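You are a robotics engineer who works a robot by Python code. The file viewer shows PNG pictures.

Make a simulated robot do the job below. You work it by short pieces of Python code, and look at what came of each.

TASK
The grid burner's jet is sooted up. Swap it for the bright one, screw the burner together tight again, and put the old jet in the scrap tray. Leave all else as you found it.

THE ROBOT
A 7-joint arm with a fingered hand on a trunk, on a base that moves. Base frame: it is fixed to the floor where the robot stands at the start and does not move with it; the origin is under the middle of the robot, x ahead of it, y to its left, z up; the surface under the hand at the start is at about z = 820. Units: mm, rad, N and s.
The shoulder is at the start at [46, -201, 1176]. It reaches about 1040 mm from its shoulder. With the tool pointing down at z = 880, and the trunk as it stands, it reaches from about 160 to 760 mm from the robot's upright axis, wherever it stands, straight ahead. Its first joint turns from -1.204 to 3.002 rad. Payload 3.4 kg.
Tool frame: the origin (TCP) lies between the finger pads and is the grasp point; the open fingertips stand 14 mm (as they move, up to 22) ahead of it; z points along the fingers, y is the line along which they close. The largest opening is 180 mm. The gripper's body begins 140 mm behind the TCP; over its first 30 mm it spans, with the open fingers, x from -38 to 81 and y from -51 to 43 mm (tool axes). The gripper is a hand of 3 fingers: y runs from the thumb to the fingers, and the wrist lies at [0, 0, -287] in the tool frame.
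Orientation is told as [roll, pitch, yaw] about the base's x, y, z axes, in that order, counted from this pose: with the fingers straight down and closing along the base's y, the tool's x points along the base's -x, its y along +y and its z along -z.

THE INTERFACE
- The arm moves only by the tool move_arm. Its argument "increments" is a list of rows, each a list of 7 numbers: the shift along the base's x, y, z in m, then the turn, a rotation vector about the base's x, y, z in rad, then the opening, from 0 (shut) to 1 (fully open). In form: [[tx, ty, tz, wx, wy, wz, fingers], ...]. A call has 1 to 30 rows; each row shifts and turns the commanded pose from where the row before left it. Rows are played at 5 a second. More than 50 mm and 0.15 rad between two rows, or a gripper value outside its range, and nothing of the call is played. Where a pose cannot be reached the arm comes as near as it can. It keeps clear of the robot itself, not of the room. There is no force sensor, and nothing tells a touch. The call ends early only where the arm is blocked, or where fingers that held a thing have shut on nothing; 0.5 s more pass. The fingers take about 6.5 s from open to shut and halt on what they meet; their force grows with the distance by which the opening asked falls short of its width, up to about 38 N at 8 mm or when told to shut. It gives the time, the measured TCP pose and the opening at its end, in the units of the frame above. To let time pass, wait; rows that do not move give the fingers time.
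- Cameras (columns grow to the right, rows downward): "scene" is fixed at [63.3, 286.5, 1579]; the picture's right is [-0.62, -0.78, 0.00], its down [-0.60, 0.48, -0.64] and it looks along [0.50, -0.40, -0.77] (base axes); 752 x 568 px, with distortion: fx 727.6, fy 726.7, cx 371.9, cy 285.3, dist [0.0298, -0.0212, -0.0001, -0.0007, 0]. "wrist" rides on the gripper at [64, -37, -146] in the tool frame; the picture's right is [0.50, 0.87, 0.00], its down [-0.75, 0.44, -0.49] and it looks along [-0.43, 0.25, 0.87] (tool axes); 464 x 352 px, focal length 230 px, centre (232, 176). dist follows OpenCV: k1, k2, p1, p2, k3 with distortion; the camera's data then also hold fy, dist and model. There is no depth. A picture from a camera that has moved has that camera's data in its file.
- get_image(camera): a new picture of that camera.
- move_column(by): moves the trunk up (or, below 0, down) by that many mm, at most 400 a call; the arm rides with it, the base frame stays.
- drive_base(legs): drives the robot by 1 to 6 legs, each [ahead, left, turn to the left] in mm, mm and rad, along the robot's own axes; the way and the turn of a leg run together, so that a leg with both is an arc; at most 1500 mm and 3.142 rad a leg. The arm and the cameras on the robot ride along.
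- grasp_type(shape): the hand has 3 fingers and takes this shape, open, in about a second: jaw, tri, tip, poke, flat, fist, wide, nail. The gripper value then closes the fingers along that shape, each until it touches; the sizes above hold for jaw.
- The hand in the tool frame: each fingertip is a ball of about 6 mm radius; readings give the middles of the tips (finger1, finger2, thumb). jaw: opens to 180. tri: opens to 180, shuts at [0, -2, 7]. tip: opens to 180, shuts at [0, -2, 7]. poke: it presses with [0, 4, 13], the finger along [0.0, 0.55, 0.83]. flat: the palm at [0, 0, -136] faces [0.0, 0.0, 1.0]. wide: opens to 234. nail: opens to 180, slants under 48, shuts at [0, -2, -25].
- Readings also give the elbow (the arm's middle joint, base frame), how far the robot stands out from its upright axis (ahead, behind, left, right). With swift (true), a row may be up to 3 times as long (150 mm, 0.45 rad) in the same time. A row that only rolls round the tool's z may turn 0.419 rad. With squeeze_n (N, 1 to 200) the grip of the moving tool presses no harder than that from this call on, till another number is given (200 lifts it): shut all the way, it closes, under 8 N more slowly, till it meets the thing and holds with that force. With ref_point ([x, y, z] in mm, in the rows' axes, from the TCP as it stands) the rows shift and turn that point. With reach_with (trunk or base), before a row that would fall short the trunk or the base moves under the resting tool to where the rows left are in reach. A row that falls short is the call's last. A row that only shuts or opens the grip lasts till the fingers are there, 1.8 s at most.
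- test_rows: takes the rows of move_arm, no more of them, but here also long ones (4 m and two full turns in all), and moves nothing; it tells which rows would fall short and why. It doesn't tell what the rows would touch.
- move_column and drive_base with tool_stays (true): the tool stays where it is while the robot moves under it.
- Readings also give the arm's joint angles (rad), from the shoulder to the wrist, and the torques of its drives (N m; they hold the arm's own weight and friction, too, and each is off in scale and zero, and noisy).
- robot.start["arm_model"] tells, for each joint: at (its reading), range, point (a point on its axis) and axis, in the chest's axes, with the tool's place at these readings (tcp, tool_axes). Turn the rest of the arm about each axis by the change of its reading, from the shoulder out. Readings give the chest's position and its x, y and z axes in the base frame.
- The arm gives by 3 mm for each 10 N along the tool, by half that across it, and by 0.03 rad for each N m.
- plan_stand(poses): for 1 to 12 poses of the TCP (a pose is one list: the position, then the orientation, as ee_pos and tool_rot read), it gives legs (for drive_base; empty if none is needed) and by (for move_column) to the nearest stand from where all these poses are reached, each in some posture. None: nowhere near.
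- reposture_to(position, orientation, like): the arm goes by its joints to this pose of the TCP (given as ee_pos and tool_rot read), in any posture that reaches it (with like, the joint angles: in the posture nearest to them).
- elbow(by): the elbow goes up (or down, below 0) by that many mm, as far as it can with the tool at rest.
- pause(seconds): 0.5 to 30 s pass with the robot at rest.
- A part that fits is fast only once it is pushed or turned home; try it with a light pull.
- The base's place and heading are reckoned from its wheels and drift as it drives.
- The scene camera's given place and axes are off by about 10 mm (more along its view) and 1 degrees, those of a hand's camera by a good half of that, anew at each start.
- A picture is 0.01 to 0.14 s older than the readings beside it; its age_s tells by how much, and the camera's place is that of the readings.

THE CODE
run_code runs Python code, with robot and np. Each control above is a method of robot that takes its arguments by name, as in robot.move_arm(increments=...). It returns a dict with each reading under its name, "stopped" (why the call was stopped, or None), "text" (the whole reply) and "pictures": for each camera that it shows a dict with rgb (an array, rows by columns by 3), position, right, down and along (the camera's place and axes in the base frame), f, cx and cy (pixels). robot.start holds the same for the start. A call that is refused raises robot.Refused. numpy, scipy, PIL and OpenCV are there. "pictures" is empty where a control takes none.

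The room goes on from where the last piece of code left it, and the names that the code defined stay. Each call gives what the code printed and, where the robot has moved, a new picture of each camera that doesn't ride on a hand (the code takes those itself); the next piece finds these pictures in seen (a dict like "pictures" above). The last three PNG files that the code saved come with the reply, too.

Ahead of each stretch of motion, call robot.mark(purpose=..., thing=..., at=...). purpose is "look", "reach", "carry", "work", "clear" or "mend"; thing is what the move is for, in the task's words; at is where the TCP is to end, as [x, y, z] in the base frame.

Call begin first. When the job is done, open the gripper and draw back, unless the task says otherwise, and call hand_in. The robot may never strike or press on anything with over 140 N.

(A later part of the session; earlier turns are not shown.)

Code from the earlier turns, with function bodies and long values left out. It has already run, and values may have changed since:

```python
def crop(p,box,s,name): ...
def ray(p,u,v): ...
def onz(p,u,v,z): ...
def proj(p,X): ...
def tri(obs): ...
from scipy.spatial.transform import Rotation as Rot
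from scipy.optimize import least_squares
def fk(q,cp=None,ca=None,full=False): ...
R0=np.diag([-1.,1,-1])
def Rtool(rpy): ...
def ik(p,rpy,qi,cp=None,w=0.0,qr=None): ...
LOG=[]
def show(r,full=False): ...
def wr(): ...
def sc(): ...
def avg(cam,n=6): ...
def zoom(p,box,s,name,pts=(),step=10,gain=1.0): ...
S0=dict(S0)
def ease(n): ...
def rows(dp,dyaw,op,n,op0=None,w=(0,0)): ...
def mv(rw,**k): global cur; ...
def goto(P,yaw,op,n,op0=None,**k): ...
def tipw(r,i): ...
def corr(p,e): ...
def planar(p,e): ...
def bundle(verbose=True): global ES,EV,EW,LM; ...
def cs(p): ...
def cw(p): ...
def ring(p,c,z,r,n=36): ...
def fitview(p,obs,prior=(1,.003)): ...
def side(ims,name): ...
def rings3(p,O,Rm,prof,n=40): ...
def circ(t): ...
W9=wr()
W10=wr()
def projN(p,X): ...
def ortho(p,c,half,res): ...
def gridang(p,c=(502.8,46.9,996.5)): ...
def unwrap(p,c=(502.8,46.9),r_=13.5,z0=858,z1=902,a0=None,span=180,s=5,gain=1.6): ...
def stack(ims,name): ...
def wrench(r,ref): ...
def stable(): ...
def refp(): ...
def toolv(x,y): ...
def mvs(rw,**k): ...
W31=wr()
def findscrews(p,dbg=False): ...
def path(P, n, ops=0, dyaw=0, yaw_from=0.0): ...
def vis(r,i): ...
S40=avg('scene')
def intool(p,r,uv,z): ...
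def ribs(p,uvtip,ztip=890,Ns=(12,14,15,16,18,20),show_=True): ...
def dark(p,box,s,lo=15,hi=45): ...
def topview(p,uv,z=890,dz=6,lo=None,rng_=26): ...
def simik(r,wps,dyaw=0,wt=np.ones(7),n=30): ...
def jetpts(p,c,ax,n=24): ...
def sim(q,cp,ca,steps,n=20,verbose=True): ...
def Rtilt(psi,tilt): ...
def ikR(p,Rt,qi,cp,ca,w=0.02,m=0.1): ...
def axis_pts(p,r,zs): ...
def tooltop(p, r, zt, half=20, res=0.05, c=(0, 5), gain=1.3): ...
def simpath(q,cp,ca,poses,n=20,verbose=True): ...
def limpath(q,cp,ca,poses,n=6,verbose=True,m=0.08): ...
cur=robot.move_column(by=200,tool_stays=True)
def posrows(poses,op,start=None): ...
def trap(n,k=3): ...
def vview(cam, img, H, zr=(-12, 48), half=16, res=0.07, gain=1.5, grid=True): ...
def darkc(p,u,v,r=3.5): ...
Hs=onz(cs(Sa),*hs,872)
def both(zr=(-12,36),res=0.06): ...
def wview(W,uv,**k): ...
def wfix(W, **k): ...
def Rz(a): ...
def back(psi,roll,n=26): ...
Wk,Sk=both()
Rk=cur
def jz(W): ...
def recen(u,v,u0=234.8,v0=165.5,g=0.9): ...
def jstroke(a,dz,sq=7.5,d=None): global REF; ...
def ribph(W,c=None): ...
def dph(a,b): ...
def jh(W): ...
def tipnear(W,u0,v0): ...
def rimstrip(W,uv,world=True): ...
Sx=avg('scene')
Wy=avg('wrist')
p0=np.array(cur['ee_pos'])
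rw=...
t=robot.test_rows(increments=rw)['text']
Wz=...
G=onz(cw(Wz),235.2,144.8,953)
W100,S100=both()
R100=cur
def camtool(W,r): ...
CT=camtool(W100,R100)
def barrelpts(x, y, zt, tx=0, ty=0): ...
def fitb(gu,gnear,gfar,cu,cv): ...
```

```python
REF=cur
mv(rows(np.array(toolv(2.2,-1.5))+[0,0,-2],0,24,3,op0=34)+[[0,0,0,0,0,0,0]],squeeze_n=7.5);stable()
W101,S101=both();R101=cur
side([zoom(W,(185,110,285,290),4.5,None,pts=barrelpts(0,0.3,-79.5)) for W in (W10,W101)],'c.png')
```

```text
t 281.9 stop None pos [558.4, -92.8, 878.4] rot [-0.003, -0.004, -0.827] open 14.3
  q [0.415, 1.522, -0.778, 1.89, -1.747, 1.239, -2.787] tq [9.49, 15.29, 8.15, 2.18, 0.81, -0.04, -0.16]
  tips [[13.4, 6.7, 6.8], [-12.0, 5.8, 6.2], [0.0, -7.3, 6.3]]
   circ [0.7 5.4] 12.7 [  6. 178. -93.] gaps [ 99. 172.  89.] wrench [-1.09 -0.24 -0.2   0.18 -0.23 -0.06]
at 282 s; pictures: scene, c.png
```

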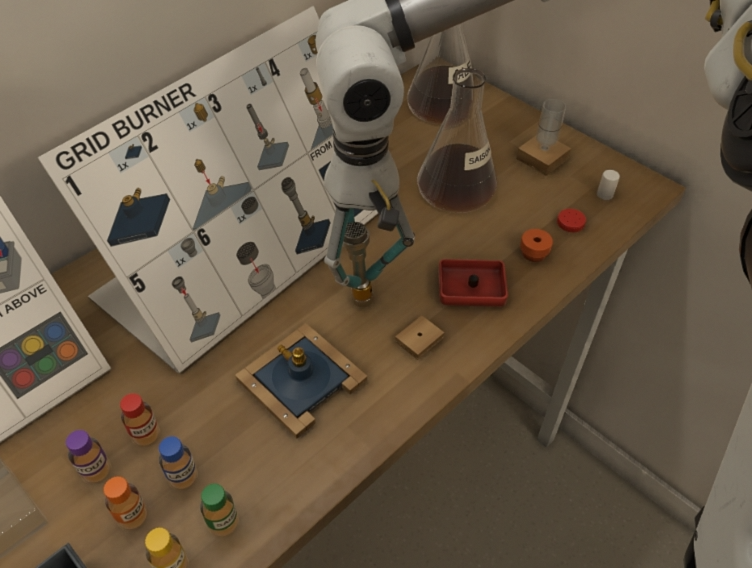

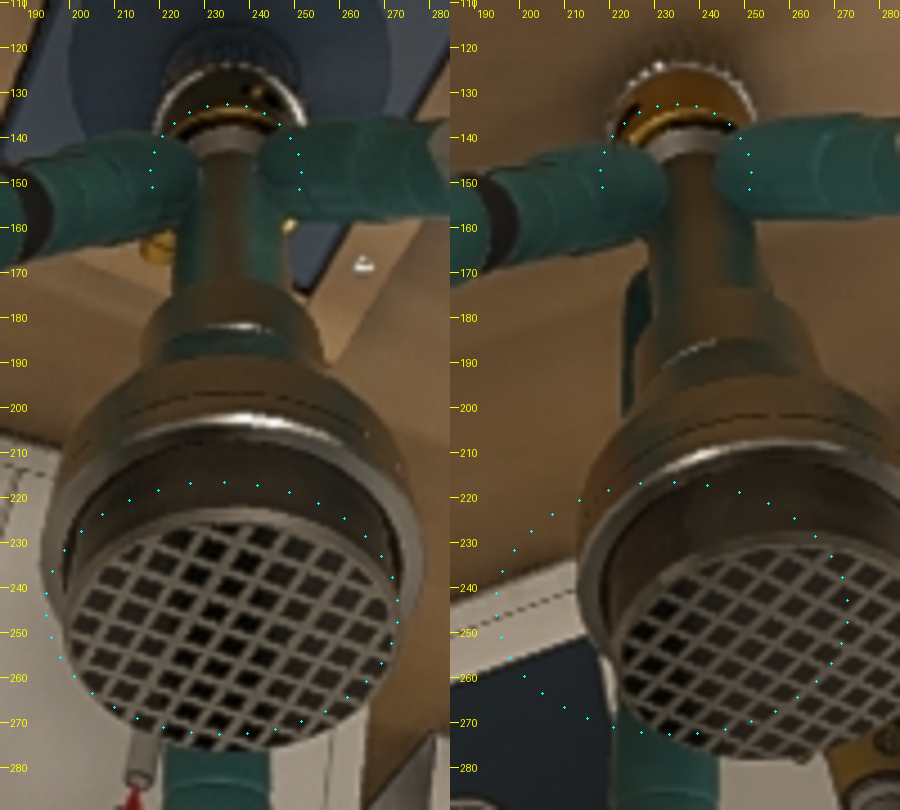

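```python
robot.mark(purpose='mend',thing='burner barrel',at=[558.4,-92.8,878.4])
mv([[0,0,0,0,0,0,18/180],[0,0,0,0,0,0,22/180],[0,0,0,0,0,0,22/180]])
W102,S102=both();R102=cur
side([zoom(W,(185,110,285,290),4.5,None,pts=barrelpts(0,0.3,-79.5)) for W in (W9,W102)],'c.png')
for r in LOG[36:50]: print(r['time'],r['opening'],r['fingertips'],circ(r['fingertips']))
```

```text
t 283.0 stop None pos [558.4, -92.8, 878.5] rot [-0.002, -0.004, -0.827] open 18.9
  q [0.415, 1.522, -0.778, 1.89, -1.747, 1.239, -2.787] tq [9.14, 15.56, 8.38, 1.89, 0.8, -0.12, -0.21]
  tips [[13.8, 8.6, 6.4], [-13.0, 6.7, 5.8], [-0.4, -12.9, 5.9]]
75.1 10.3 [[7.6, 4.9, 7.3], [-12.9, 6.6, 8.0], [-0.1, -11.7, 7.2]] (array([-3.1, -0.2]), 11.9, array([ 25., 145., -75.]))
76.5 27.6 [[18.8, 10.3, 8.2], [-19.1, 10.9, 7.0], [0.1, -20.9, 7.0]] (array([-0.3,  0.5]), 21.5, array([ 27., 151., -89.]))
80.7 22.8 [[14.4, 9.1, 7.6], [-14.6, 8.5, 7.7], [-0.3, -18.0, 7.0]] (array([ 0.1, -0.7]), 17.3, array([ 34., 148., -91.]))
81.9 14.5 [[9.9, 5.3, 7.4], [-12.5, 7.3, 7.6], [0.1, -12.3, 5.9]] (array([-1.8,  0.3]), 12.8, array([ 23., 147., -81.]))
84.7 13.7 [[10.5, 5.1, 7.7], [-11.2, 7.8, 7.1], [0.1, -12.3, 5.9]] (array([-1.1,  0.2]), 12.6, array([ 23., 143., -84.]))
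88.0 12.2 [[10.0, 6.2, 7.0], [-11.8, 7.1, 7.8], [0.5, -12.0, 7.1]] (array([-1.2,  0.4]), 12.6, array([ 27., 148., -82.]))
89.4 27.4 [[17.1, 10.3, 7.3], [-17.8, 11.4, 8.7], [0.4, -20.4, 7.5]] (array([-0.7,  0.1]), 20.5, array([ 30., 147., -87.]))
93.6 23.8 [[16.2, 9.3, 7.2], [-15.7, 9.5, 7.3], [0.1, -18.4, 7.0]] (array([0.2, 0.1]), 18.5, array([ 30., 149., -90.]))
94.8 14.6 [[9.4, 5.9, 6.6], [-12.3, 6.8, 6.3], [-0.2, -12.1, 5.8]] (array([-1.7,  0.3]), 12.5, array([ 27., 148., -83.]))
97.7 14.0 [[11.5, 5.4, 7.6], [-11.2, 6.7, 6.5], [0.3, -11.2, 7.1]] (array([-0.1,  1.2]), 12.4, array([ 20., 153., -88.]))
98.9 13.1 [[10.1, 5.9, 6.8], [-12.4, 5.6, 7.4], [0.3, -11.2, 7.1]] (array([-1.1,  1. ]), 12.2, array([ 24., 158., -83.]))
103.5 12.7 [[10.1, 5.9, 6.8], [-11.5, 6.1, 7.1], [0.3, -11.2, 7.1]] (array([-0.7,  0.8]), 12.0, array([ 25., 154., -85.]))
104.7 12.5 [[11.4, 6.0, 7.7], [-11.3, 7.1, 7.1], [0.3, -11.2, 7.1]] (array([-0.2,  1.3]), 12.5, array([ 22., 152., -88.]))
105.2 13.1 [[9.5, 6.7, 7.0], [-11.0, 6.0, 7.3], [0.3, -11.2, 7.1]] (array([-0.6,  0.6]), 11.8, array([ 31., 152., -86.]))
at 283 s; pictures: scene, c.png
```

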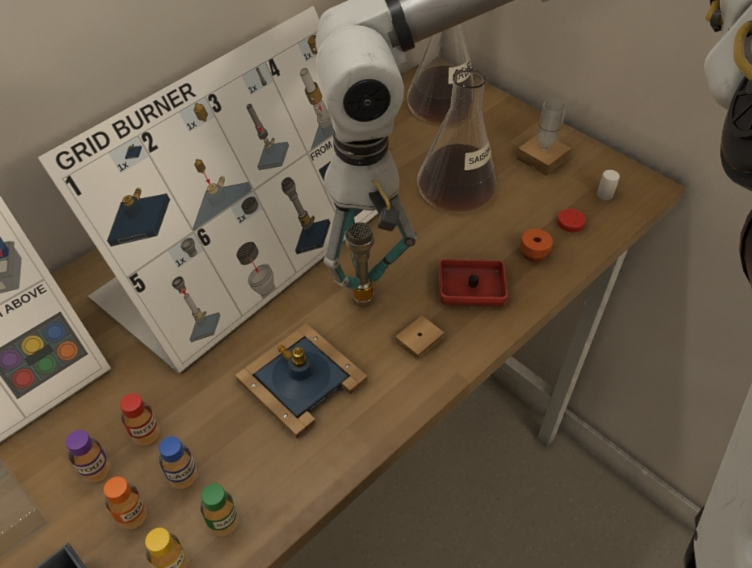

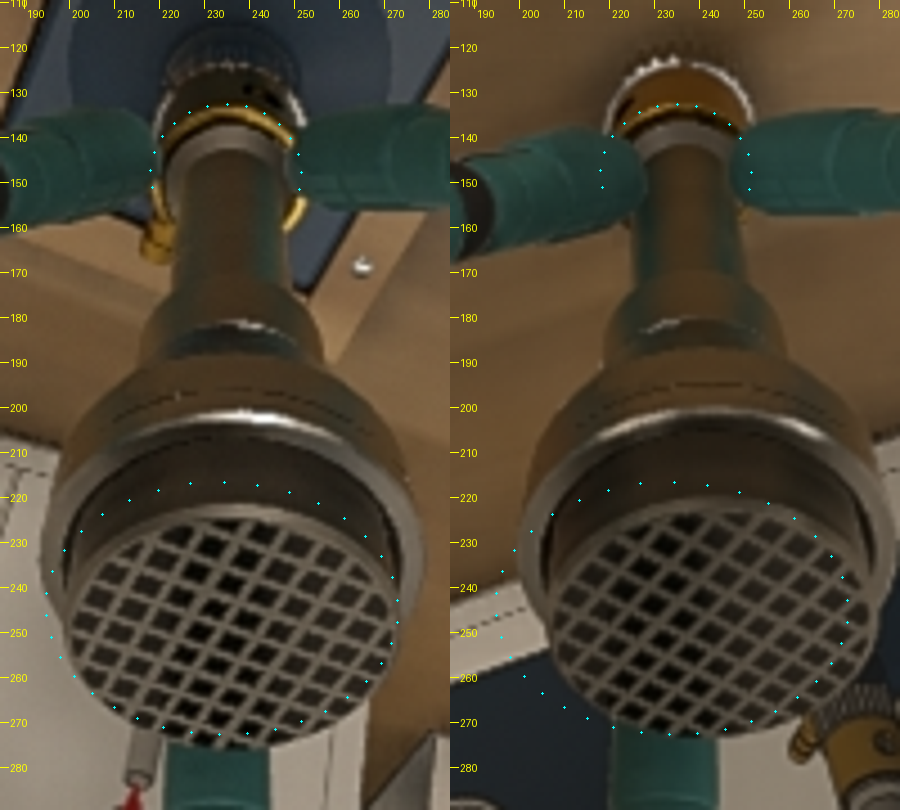

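```python
r=robot.get_image(camera='wrist');print(r['text'][:400])
W102,S102=both()
side([zoom(W,(185,110,285,290),4.5,None,pts=barrelpts(0,0.3,-79.5)) for W in (W9,W102)],'c.png')
side([zoom(S,(335,212,395,312),7,None,gain=1.3) for S in (Sx,S102)],'a.png')
```

```text
taken
at 283 s; pictures: c.png, a.png
```

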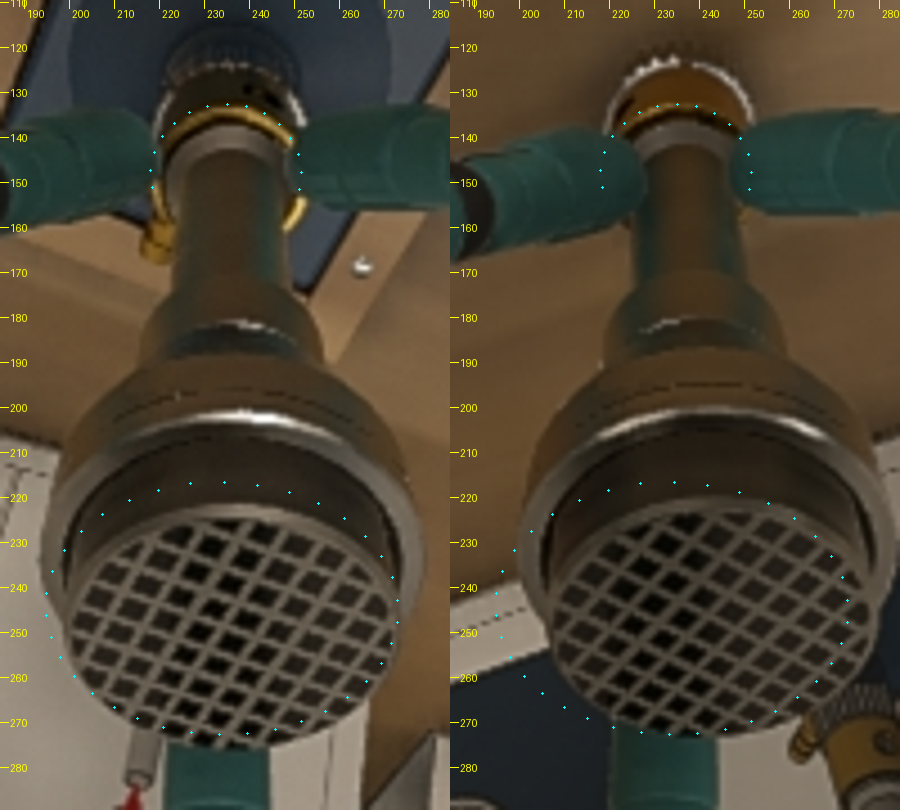

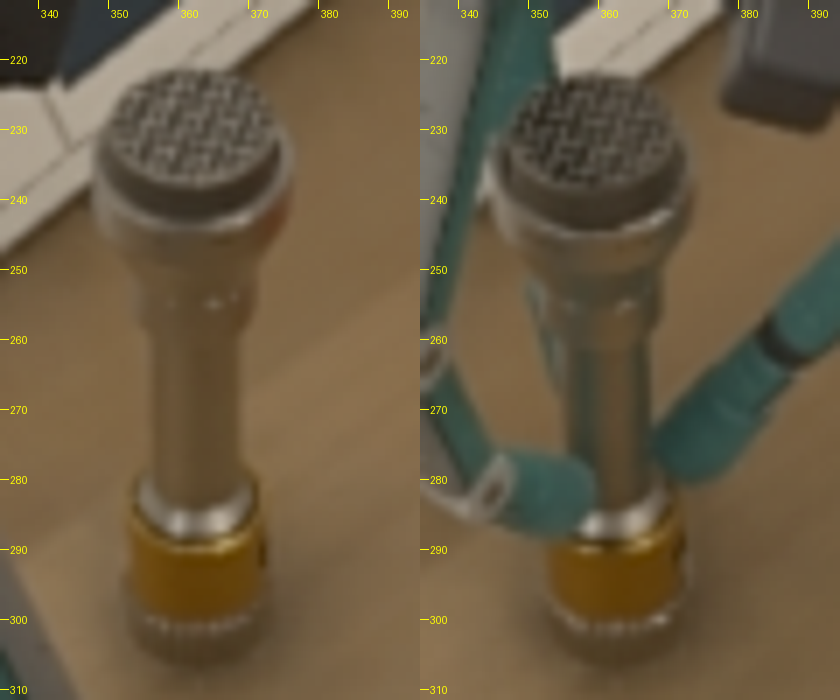

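```python
mv([[0,0,0,0,0,0,22/180]]*2)
W103=avg('wrist')
side([zoom(W,(185,110,285,290),4.5,None,pts=barrelpts(0,0.3,-79.5)) for W in (W9,W103)],'c.png')
```

```text
t 283.5 stop None pos [558.4, -92.8, 878.5] rot [-0.002, -0.004, -0.827] open 20.4
  q [0.415, 1.522, -0.778, 1.89, -1.747, 1.239, -2.787] tq [9.16, 15.45, 8.28, 1.95, 0.81, -0.1, -0.14]
  tips [[13.8, 8.6, 6.4], [-13.0, 6.7, 5.8], [-0.4, -12.9, 5.9]]
at 284 s; pictures: scene, c.png
```

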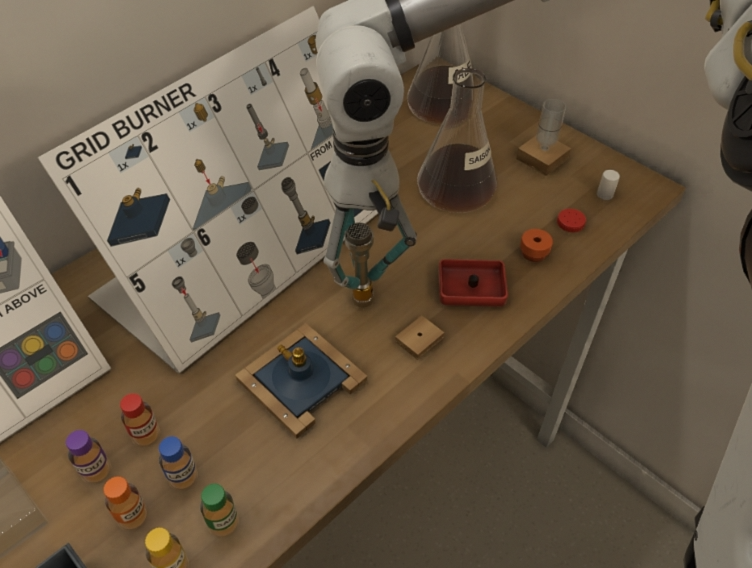

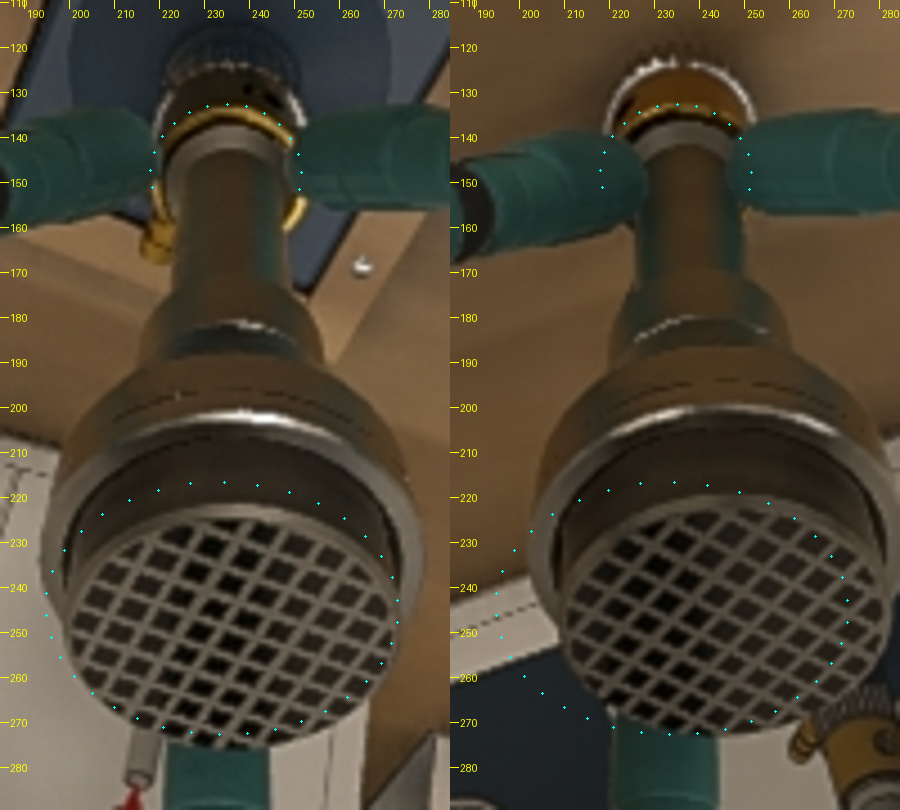

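```python
mv([[0,0,0,0,0,0,28/180]])
W104,S104=both()
side([zoom(W,(185,110,285,290),4.5,None,pts=barrelpts(0,0.3,-79.5)) for W in (W9,W104)],'c.png')
side([zoom(S,(335,212,395,312),7,None,gain=1.3) for S in (Sx,S104)],'a.png')
```

```text
t 284.1 stop None pos [558.4, -92.6, 878.6] rot [-0.002, -0.004, -0.827] open 30.5
  q [0.415, 1.522, -0.778, 1.89, -1.747, 1.239, -2.787] tq [8.98, 15.18, 8.27, 1.81, 0.77, 0.01, -0.21]
  tips [[17.4, 9.9, 7.0], [-17.4, 10.2, 7.1], [-0.2, -21.1, 7.6]]
at 284 s; pictures: scene, c.png, a.png
```

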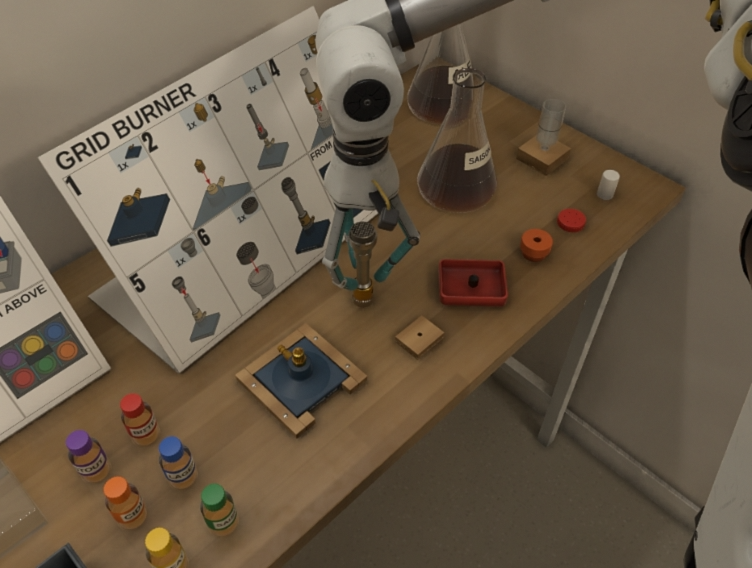

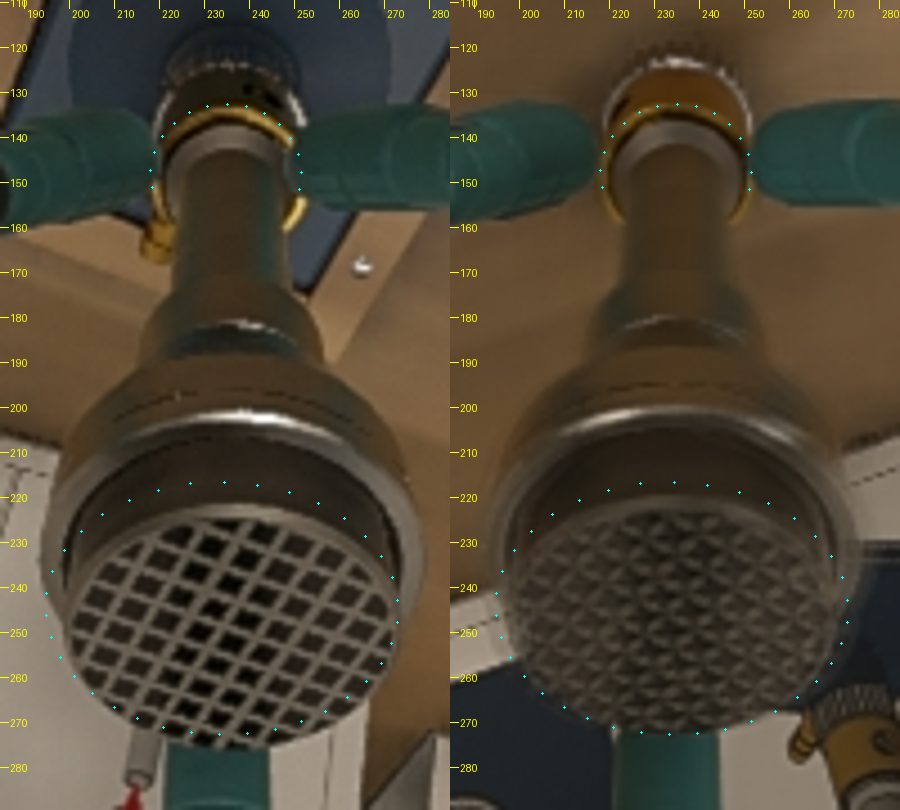

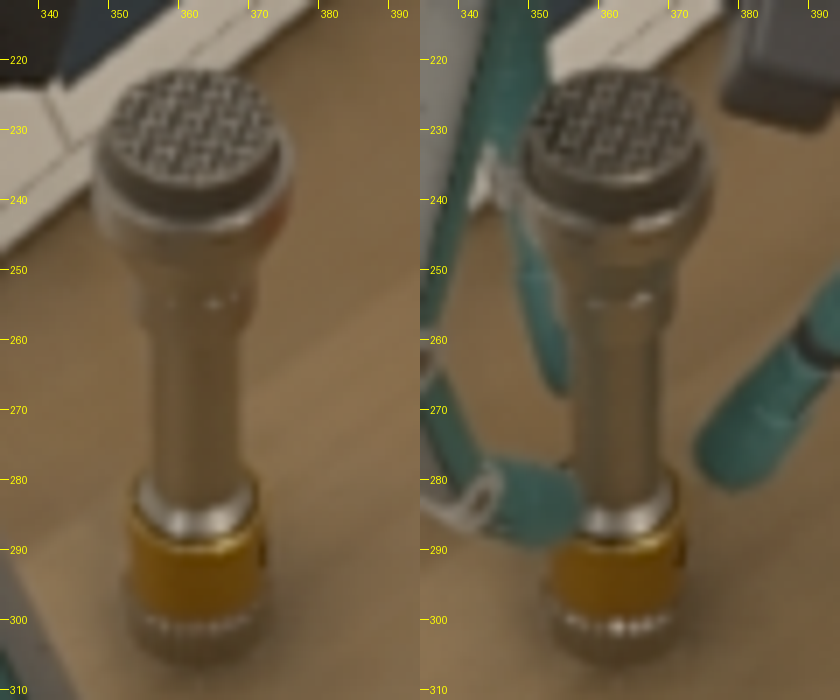

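```python
robot.mark(purpose='reach',thing='burner barrel',at=[558.2,-93,888.5])
REF=cur
mv(rows(np.array(toolv(-0.2,-0.3))+[0,0,10],0,24,4,op0=28)+[[0,0,0,0,0,0,24/180]],squeeze_n=5)
W105=avg('wrist')
side([zoom(W,(185,100,285,280),4.5,None,pts=barrelpts(0,0.5,-70.5)) for W in (W105,)],'c.png')
```

```text
t 285.3 stop None pos [558.8, -92.3, 888.9] rot [-0.002, -0.006, -0.827] open 21.9
  q [0.422, 1.538, -0.77, 1.902, -1.731, 1.251, -2.787] tq [9.0, 16.18, 8.26, 1.6, 0.85, -0.05, -0.24]
  tips [[15.1, 9.3, 7.7], [-15.3, 9.2, 7.7], [-0.5, -18.1, 7.9]]
at 285 s; pictures: scene, c.png
```

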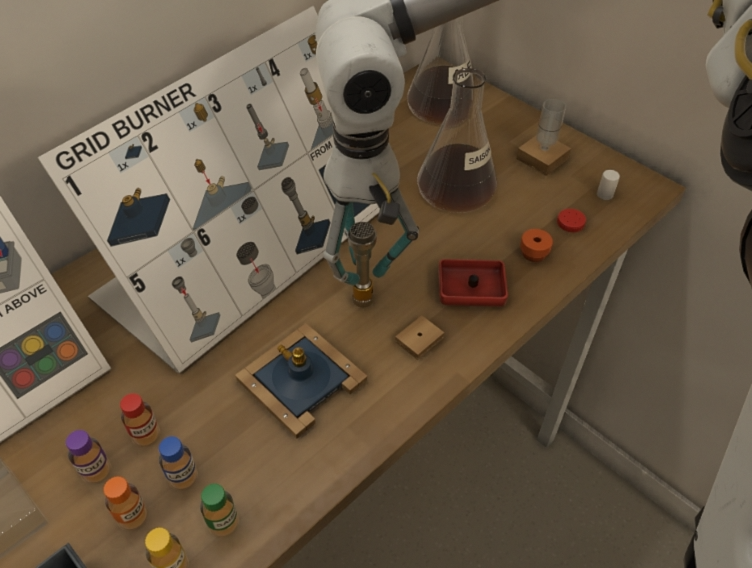

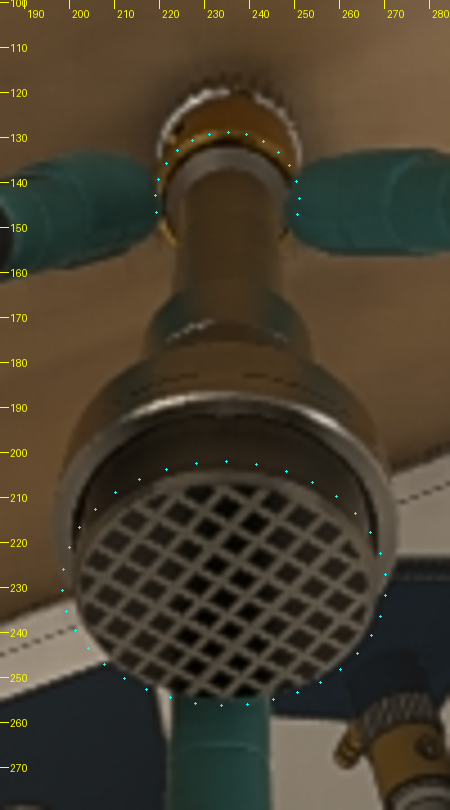

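```python
OB=14/180
mv([[0,0,0,0,0,0,OB]],squeeze_n=5);stable()
W106,S106=both();W106=avg('wrist')
side([zoom(W,(185,100,285,280),4.5,None,pts=barrelpts(0,0.5,-70.5)) for W in (W105,W106)],'c.png')
side([zoom(S,(335,212,395,312),7,None,gain=1.3) for S in (Sx,S106)],'a.png')
```

```text
t 286.3 stop None pos [559.0, -93.5, 887.7] rot [-0.002, -0.004, -0.827] open 16.7
  q [0.421, 1.539, -0.77, 1.902, -1.731, 1.25, -2.789] tq [8.52, 15.12, 8.18, 1.97, 0.87, 0.01, -0.17]
  tips [[11.8, 6.6, 5.4], [-11.1, 5.7, 7.4], [0.4, -12.6, 6.3]]
   circ [0.6 0.3] 12.9 [ 29. 155. -91.] gaps [120. 126. 114.] wrench [-0.47 -0.09 -0.17  0.07 -0.04 -0.04]
at 286 s; pictures: scene, c.png, a.png
```

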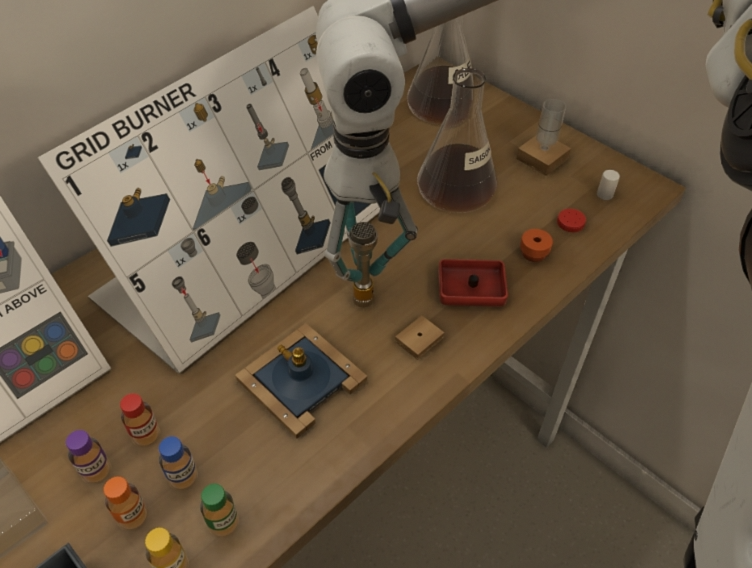

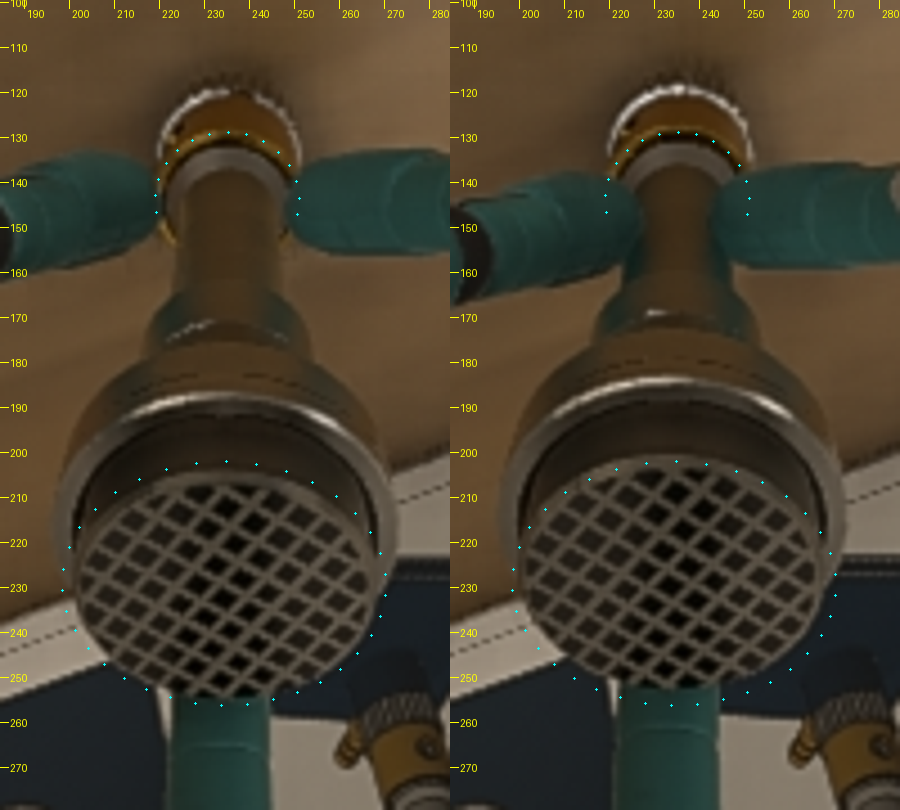

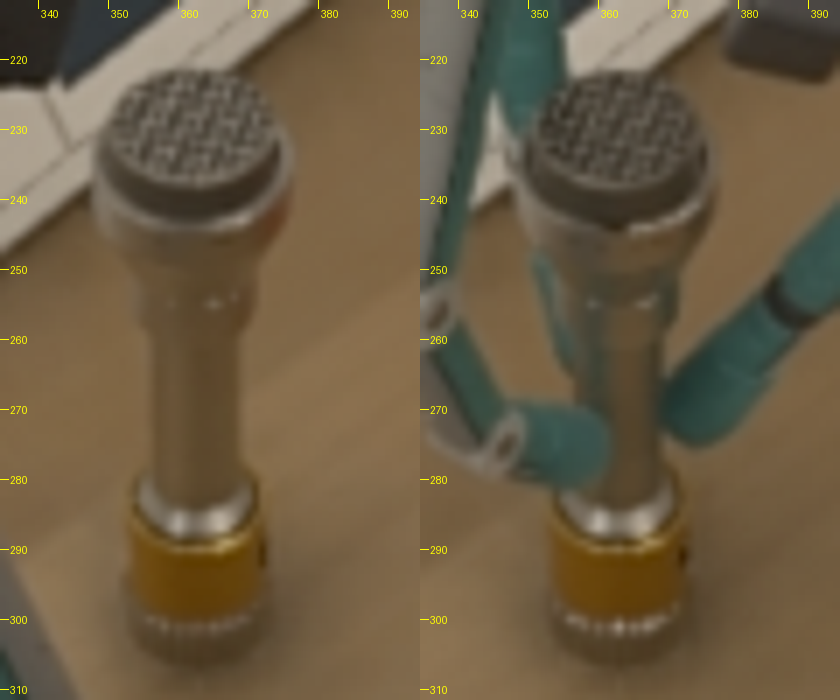

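```python
robot.mark(purpose='carry',thing='burner barrel',at=[503.2,48,932])
mv(rows([0,0,10],0,14,4));stable()
W107,S107=both()
side([zoom(W,(185,100,285,280),4.5,None,pts=barrelpts(0,0.5,-70.5)) for W in (W106,W107)],'c.png')
side([zoom(S,(335,202,395,312),7,None,gain=1.3) for S in (S106,S107)],'a.png')
```

```text
t 287.5 stop None pos [558.8, -93.7, 899.6] rot [-0.003, -0.004, -0.827] open 16.8
  q [0.431, 1.55, -0.757, 1.911, -1.716, 1.265, -2.789] tq [9.96, 16.35, 9.2, 1.92, 0.95, 0.06, -0.21]
  tips [[11.8, 6.6, 5.4], [-11.1, 5.7, 7.4], [0.4, -12.6, 6.3]]
   circ [0.6 0.3] 12.9 [ 29. 155. -91.] gaps [120. 126. 114.] wrench [-0.09 -0.85  3.52  0.16 -0.02  0.  ]
at 288 s; pictures: scene, c.png, a.png
```

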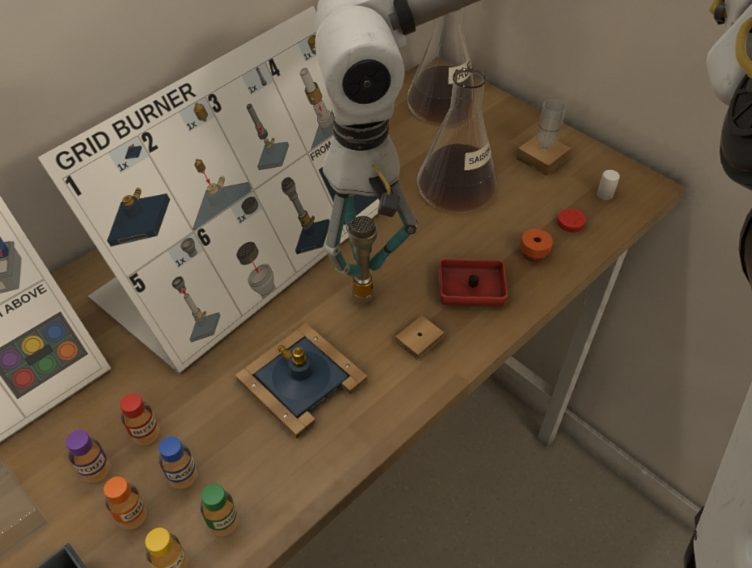

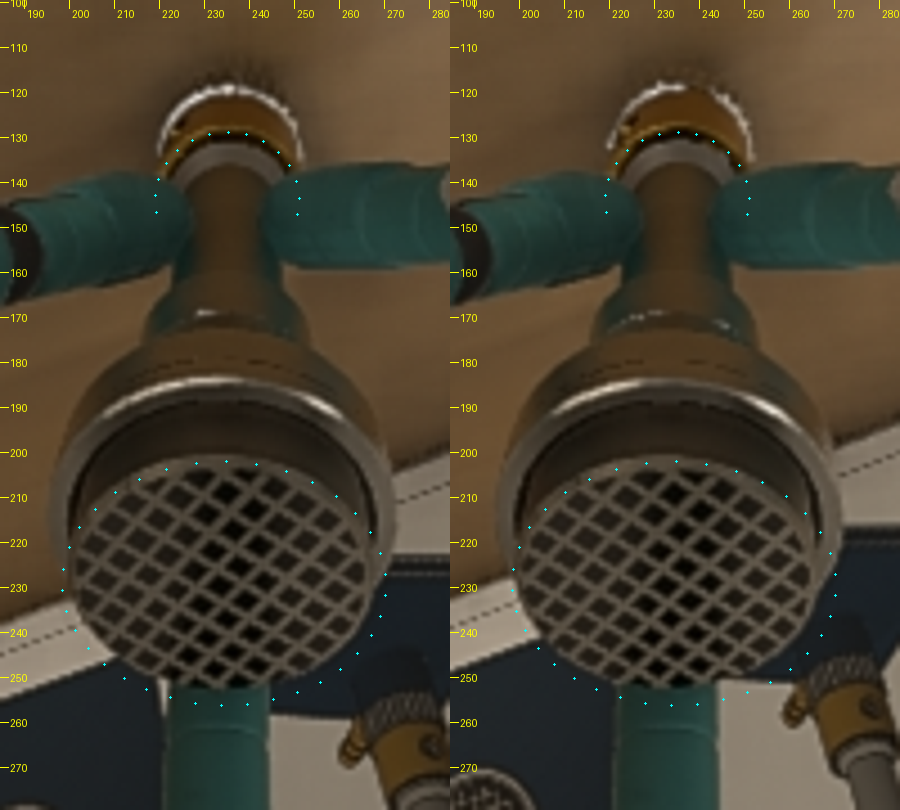

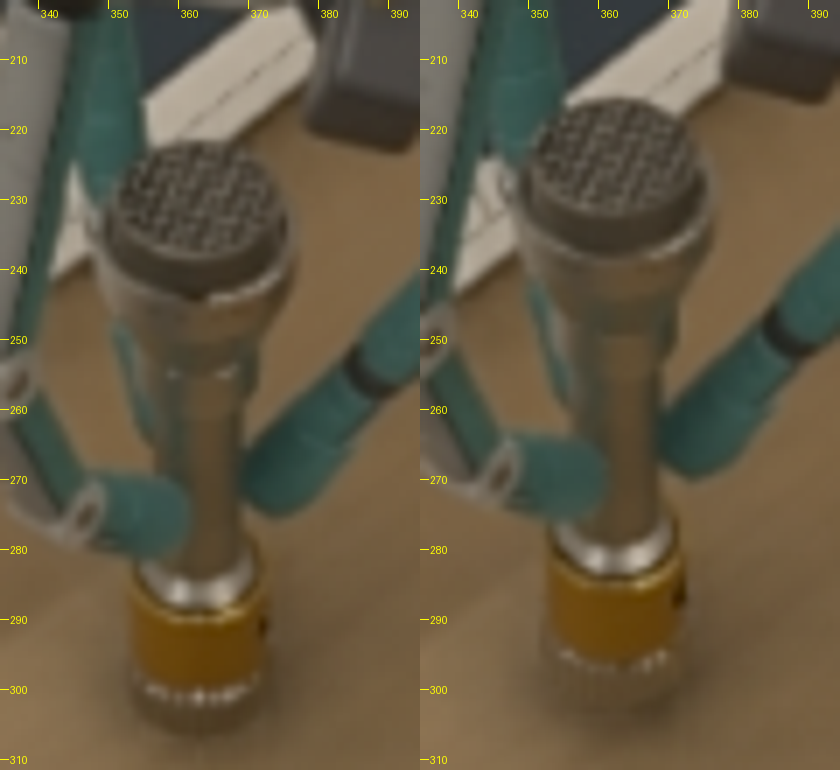

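```python
def gang(W,uv,dz):
    c=cw(W);return gridang(c,onz(c,*uv,c['position'][2]-dz))
print(gang(W107,(232.2,225),75.5))
p0=np.array(cur['ee_pos'])
mv(path([np.array([553,-75,950])-p0,np.array([520,5,972])-p0,np.array([503,48,972])-p0,np.array([503,48,960])-p0],19,ops=14,dyaw=-0.48));stable();print(cur['elbow'])
W108,S108=both();R108=cur
side([zoom(W,(185,80,285,260),4.5,None,pts=barrelpts(0,0.5,-70.5)) for W in (W107,W108)],'c.png')
KB=dict(zr=(-35,165),half=24,res=0.2)
side([vview(cs(S),S['rgb'],Hs,**KB) for S in (S0,S108)]+[vview(cw(W108),W108['rgb'],[503,47.5,870],**KB)],'a.png')
```

```text
(35.2, 3.11)
t 291.7 stop None pos [502.5, 48.7, 959.6] rot [-0.007, 0.001, -1.307] open 17.3
  q [0.7, 1.122, -0.691, 1.993, -1.862, 1.758, -2.0] tq [13.52, 10.1, 9.04, 3.35, 0.84, -0.1, -0.13]
  tips [[11.8, 6.6, 5.4], [-11.1, 5.7, 7.4], [0.4, -12.6, 6.3]]
   circ [0.6 0.3] 12.9 [ 29. 155. -91.] gaps [120. 126. 114.] wrench [-3.23  9.47  4.72 -2.34 -0.96 -0.06]
[475.4, -300.4, 1194.5]
right [-0.485 -0.874  0.   ] elev 54.7
right [-0.485 -0.874  0.   ] elev 54.7
right [-0.716 -0.698  0.   ] elev 73.1
at 292 s; pictures: scene, c.png, a.png
```

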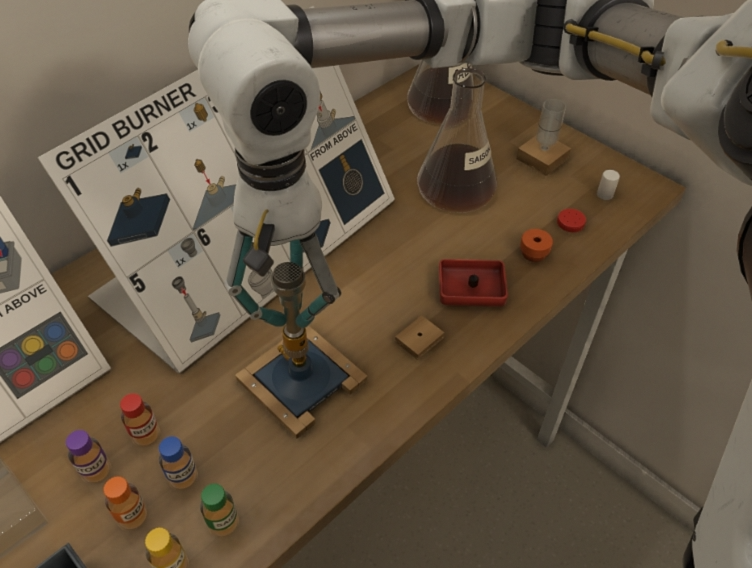

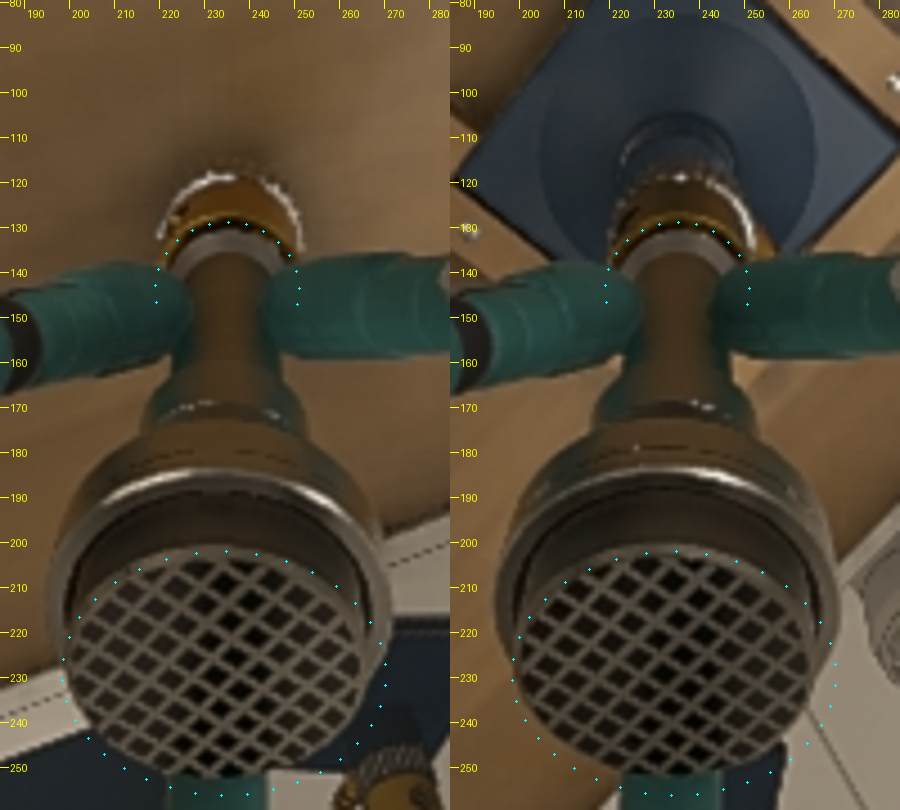

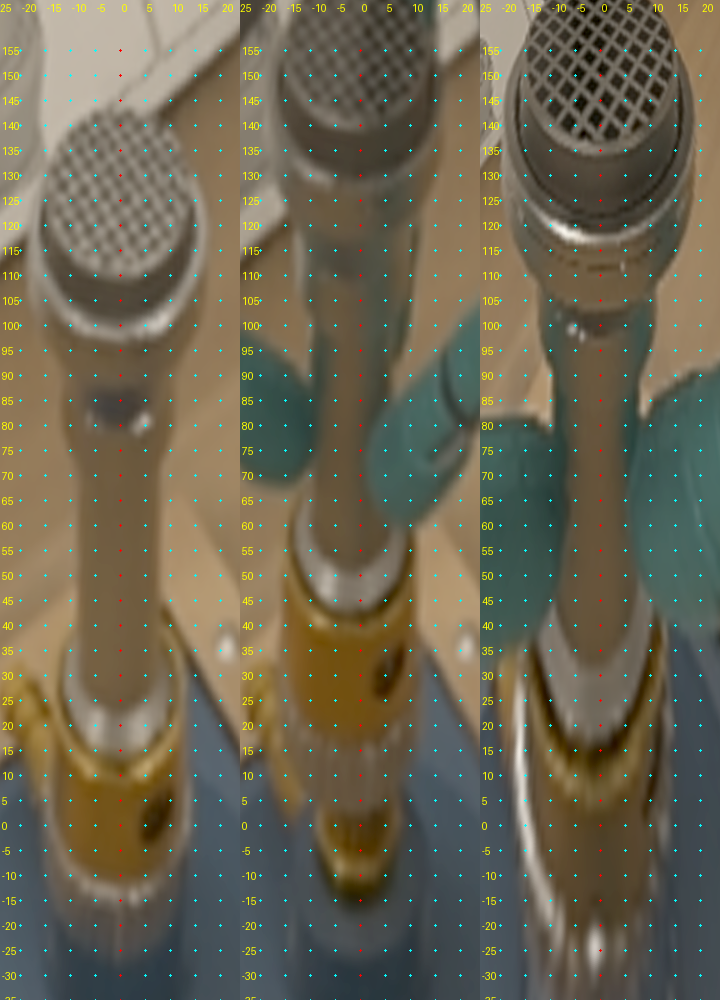

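```python
def ontool(uv,r,z):
    # world-level offset from the TCP of the point seen at uv that lies at height z
    o,d=ray(CT,*uv);Rt=Rtool(r['tool_rot']);o=Rt@o;d=Rt@d;return o+d*((z-r['ee_pos'][2])-o[2])/d[2]
def circ_uv(r,c,rad,z,n=40):
    th=np.linspace(0,2*np.pi,n,endpoint=False);P=np.stack([c[0]+rad*np.cos(th),c[1]+rad*np.sin(th),0*th+z-r['ee_pos'][2]],1);return projN(CT,P@Rtool(r['tool_rot']))
ck=ontool((234.9,146.8),Rk,889);print(ck)
foot=Rtool(R108['tool_rot'])@np.array([0.8,0.85,65]);print(foot)
ims=[]
for W,r,c in ((Wk,Rk,ck),(W108,R108,foot)):
    ims.append(zoom(W,(195,75,275,155),8,None,gain=1.6,pts=np.vstack([circ_uv(r,c,14.3,840),circ_uv(r,c,13.5,860.5),circ_uv(r,c,36,831)])))
side(ims,'c.png')
```

```text
[  0.29971286  -0.7710949  -25.        ]
[  0.15577172   0.93807168 -65.00352496]
at 292 s; pictures: c.png
```

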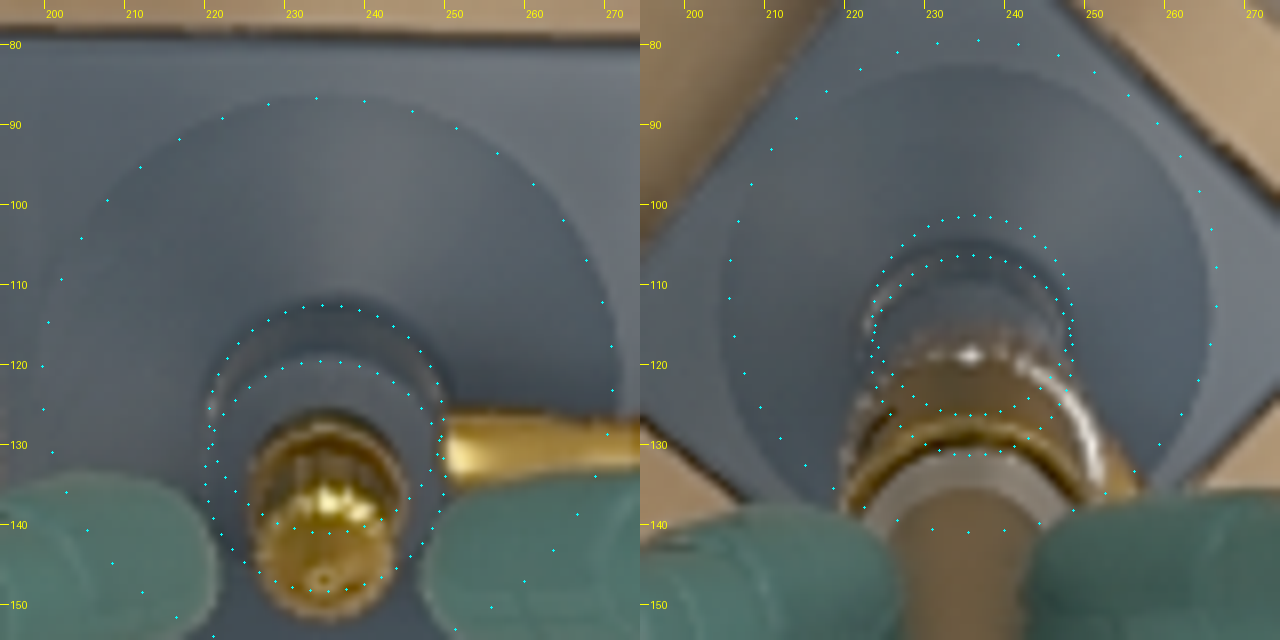

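```python
def rfrom(W):
    Rn=np.array([W['right'],W['down'],W['along']]).T
    ri=np.array([0.5,0.866,0]);al=np.array([-0.428,0.247,0.869]);al/=np.linalg.norm(al);dn=np.cross(al,ri);N=np.array([ri,dn,al]).T
    Rt=Rn@N.T;return {'ee_pos':np.array(W['position'])-Rt@np.array([64,-37,-146.]),'tool_rot':Rot.from_matrix(Rt@R0.T).as_euler('xyz')}
R9=rfrom(W9);print(R9,rfrom(W108),R108['ee_pos'],rfrom(W105),rfrom(Wk),Rk['ee_pos'])
c9=Rtool(R9['tool_rot'])@np.array([0.07,1.27,20])
def ped(r,c): return np.vstack([circ_uv(r,c,14.3,840),circ_uv(r,c,36,831)])
R105=rfrom(W105);c5=Rtool(R105['tool_rot'])@np.array([0,0.5,30])
ims=[zoom(W9,(195,80,275,160),6,None,gain=1.6,pts=np.vstack([ped(R9,c9),circ_uv(R9,c9,14,873)])),
     zoom(W105,(195,80,275,160),6,None,gain=1.6,pts=circ_uv(R105,c5,14,873-39.5)),
     zoom(W108,(195,80,275,160),6,None,gain=1.6,pts=np.vstack([ped(R108,foot),circ_uv(R108,foot,14,873+31.5)]))]
side(ims,'c.png')
```

```text
{'ee_pos': array([503.44362705,  46.81921039, 916.07076675]), 'tool_rot': array([-0.00259187,  0.008558  ,  0.0001172 ])} {'ee_pos': array([501.39565927,  49.69056129, 959.18445447]), 'tool_rot': array([-0.00835726,  0.00488887, -1.30772411])} [502.5, 48.7, 959.6] {'ee_pos': array([557.48441335, -92.53139593, 888.4723669 ]), 'tool_rot': array([-0.00232966, -0.00241283, -0.82546153])} {'ee_pos': array([502.78804271,  47.26581875, 914.38212482]), 'tool_rot': array([-0.00451279, -0.00230636, -1.98606435])} [502.1, 48.5, 914.0]
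at 292 s; pictures: c.png
```

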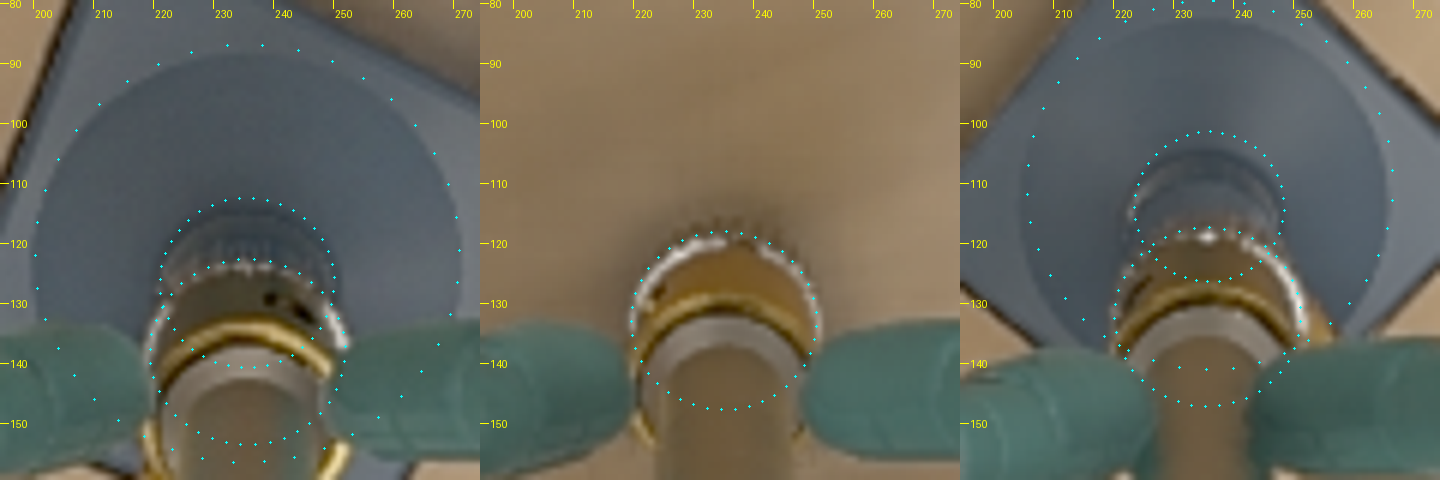

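```python
REF=cur
mv([[0.0005,-0.0015,-0.0015,0,0,0,OB]]+rows([0,0,-19],0,14,6));stable()
W109,S109=both();R109=cur
foot=Rtool(cur['tool_rot'])@np.array([0.8,0.85,65]);dz=cur['ee_pos'][2]-928.1
side([zoom(W108,(195,80,275,260),4.5,None,gain=1.5),zoom(W109,(195,80,275,260),4.5,None,gain=1.5,pts=np.vstack([ped(cur,foot),circ_uv(cur,foot,14,873+dz)]))],'c.png')
KB=dict(zr=(-45,45),half=20,res=0.1)
side([vview(cs(S),S['rgb'],Hs,**KB) for S in (S0,S108,S109)],'a.png')
```

```text
t 293.7 stop None pos [503.4, 46.8, 938.7] rot [-0.007, -0.001, -1.307] open 17.3
  q [0.665, 1.126, -0.707, 1.983, -1.89, 1.712, -2.011] tq [13.53, 9.47, 8.42, 3.78, 0.86, -0.01, -0.15]
  tips [[11.8, 6.6, 5.4], [-11.1, 5.7, 7.4], [0.4, -12.6, 6.3]]
   circ [0.6 0.3] 12.9 [ 29. 155. -91.] gaps [120. 126. 114.] wrench [-1.17  0.67 -0.66 -0.24 -0.24  0.02]
right [-0.485 -0.874  0.   ] elev 54.7
right [-0.485 -0.874  0.   ] elev 54.7
right [-0.485 -0.874  0.   ] elev 54.7
at 294 s; pictures: scene, c.png, a.png
```

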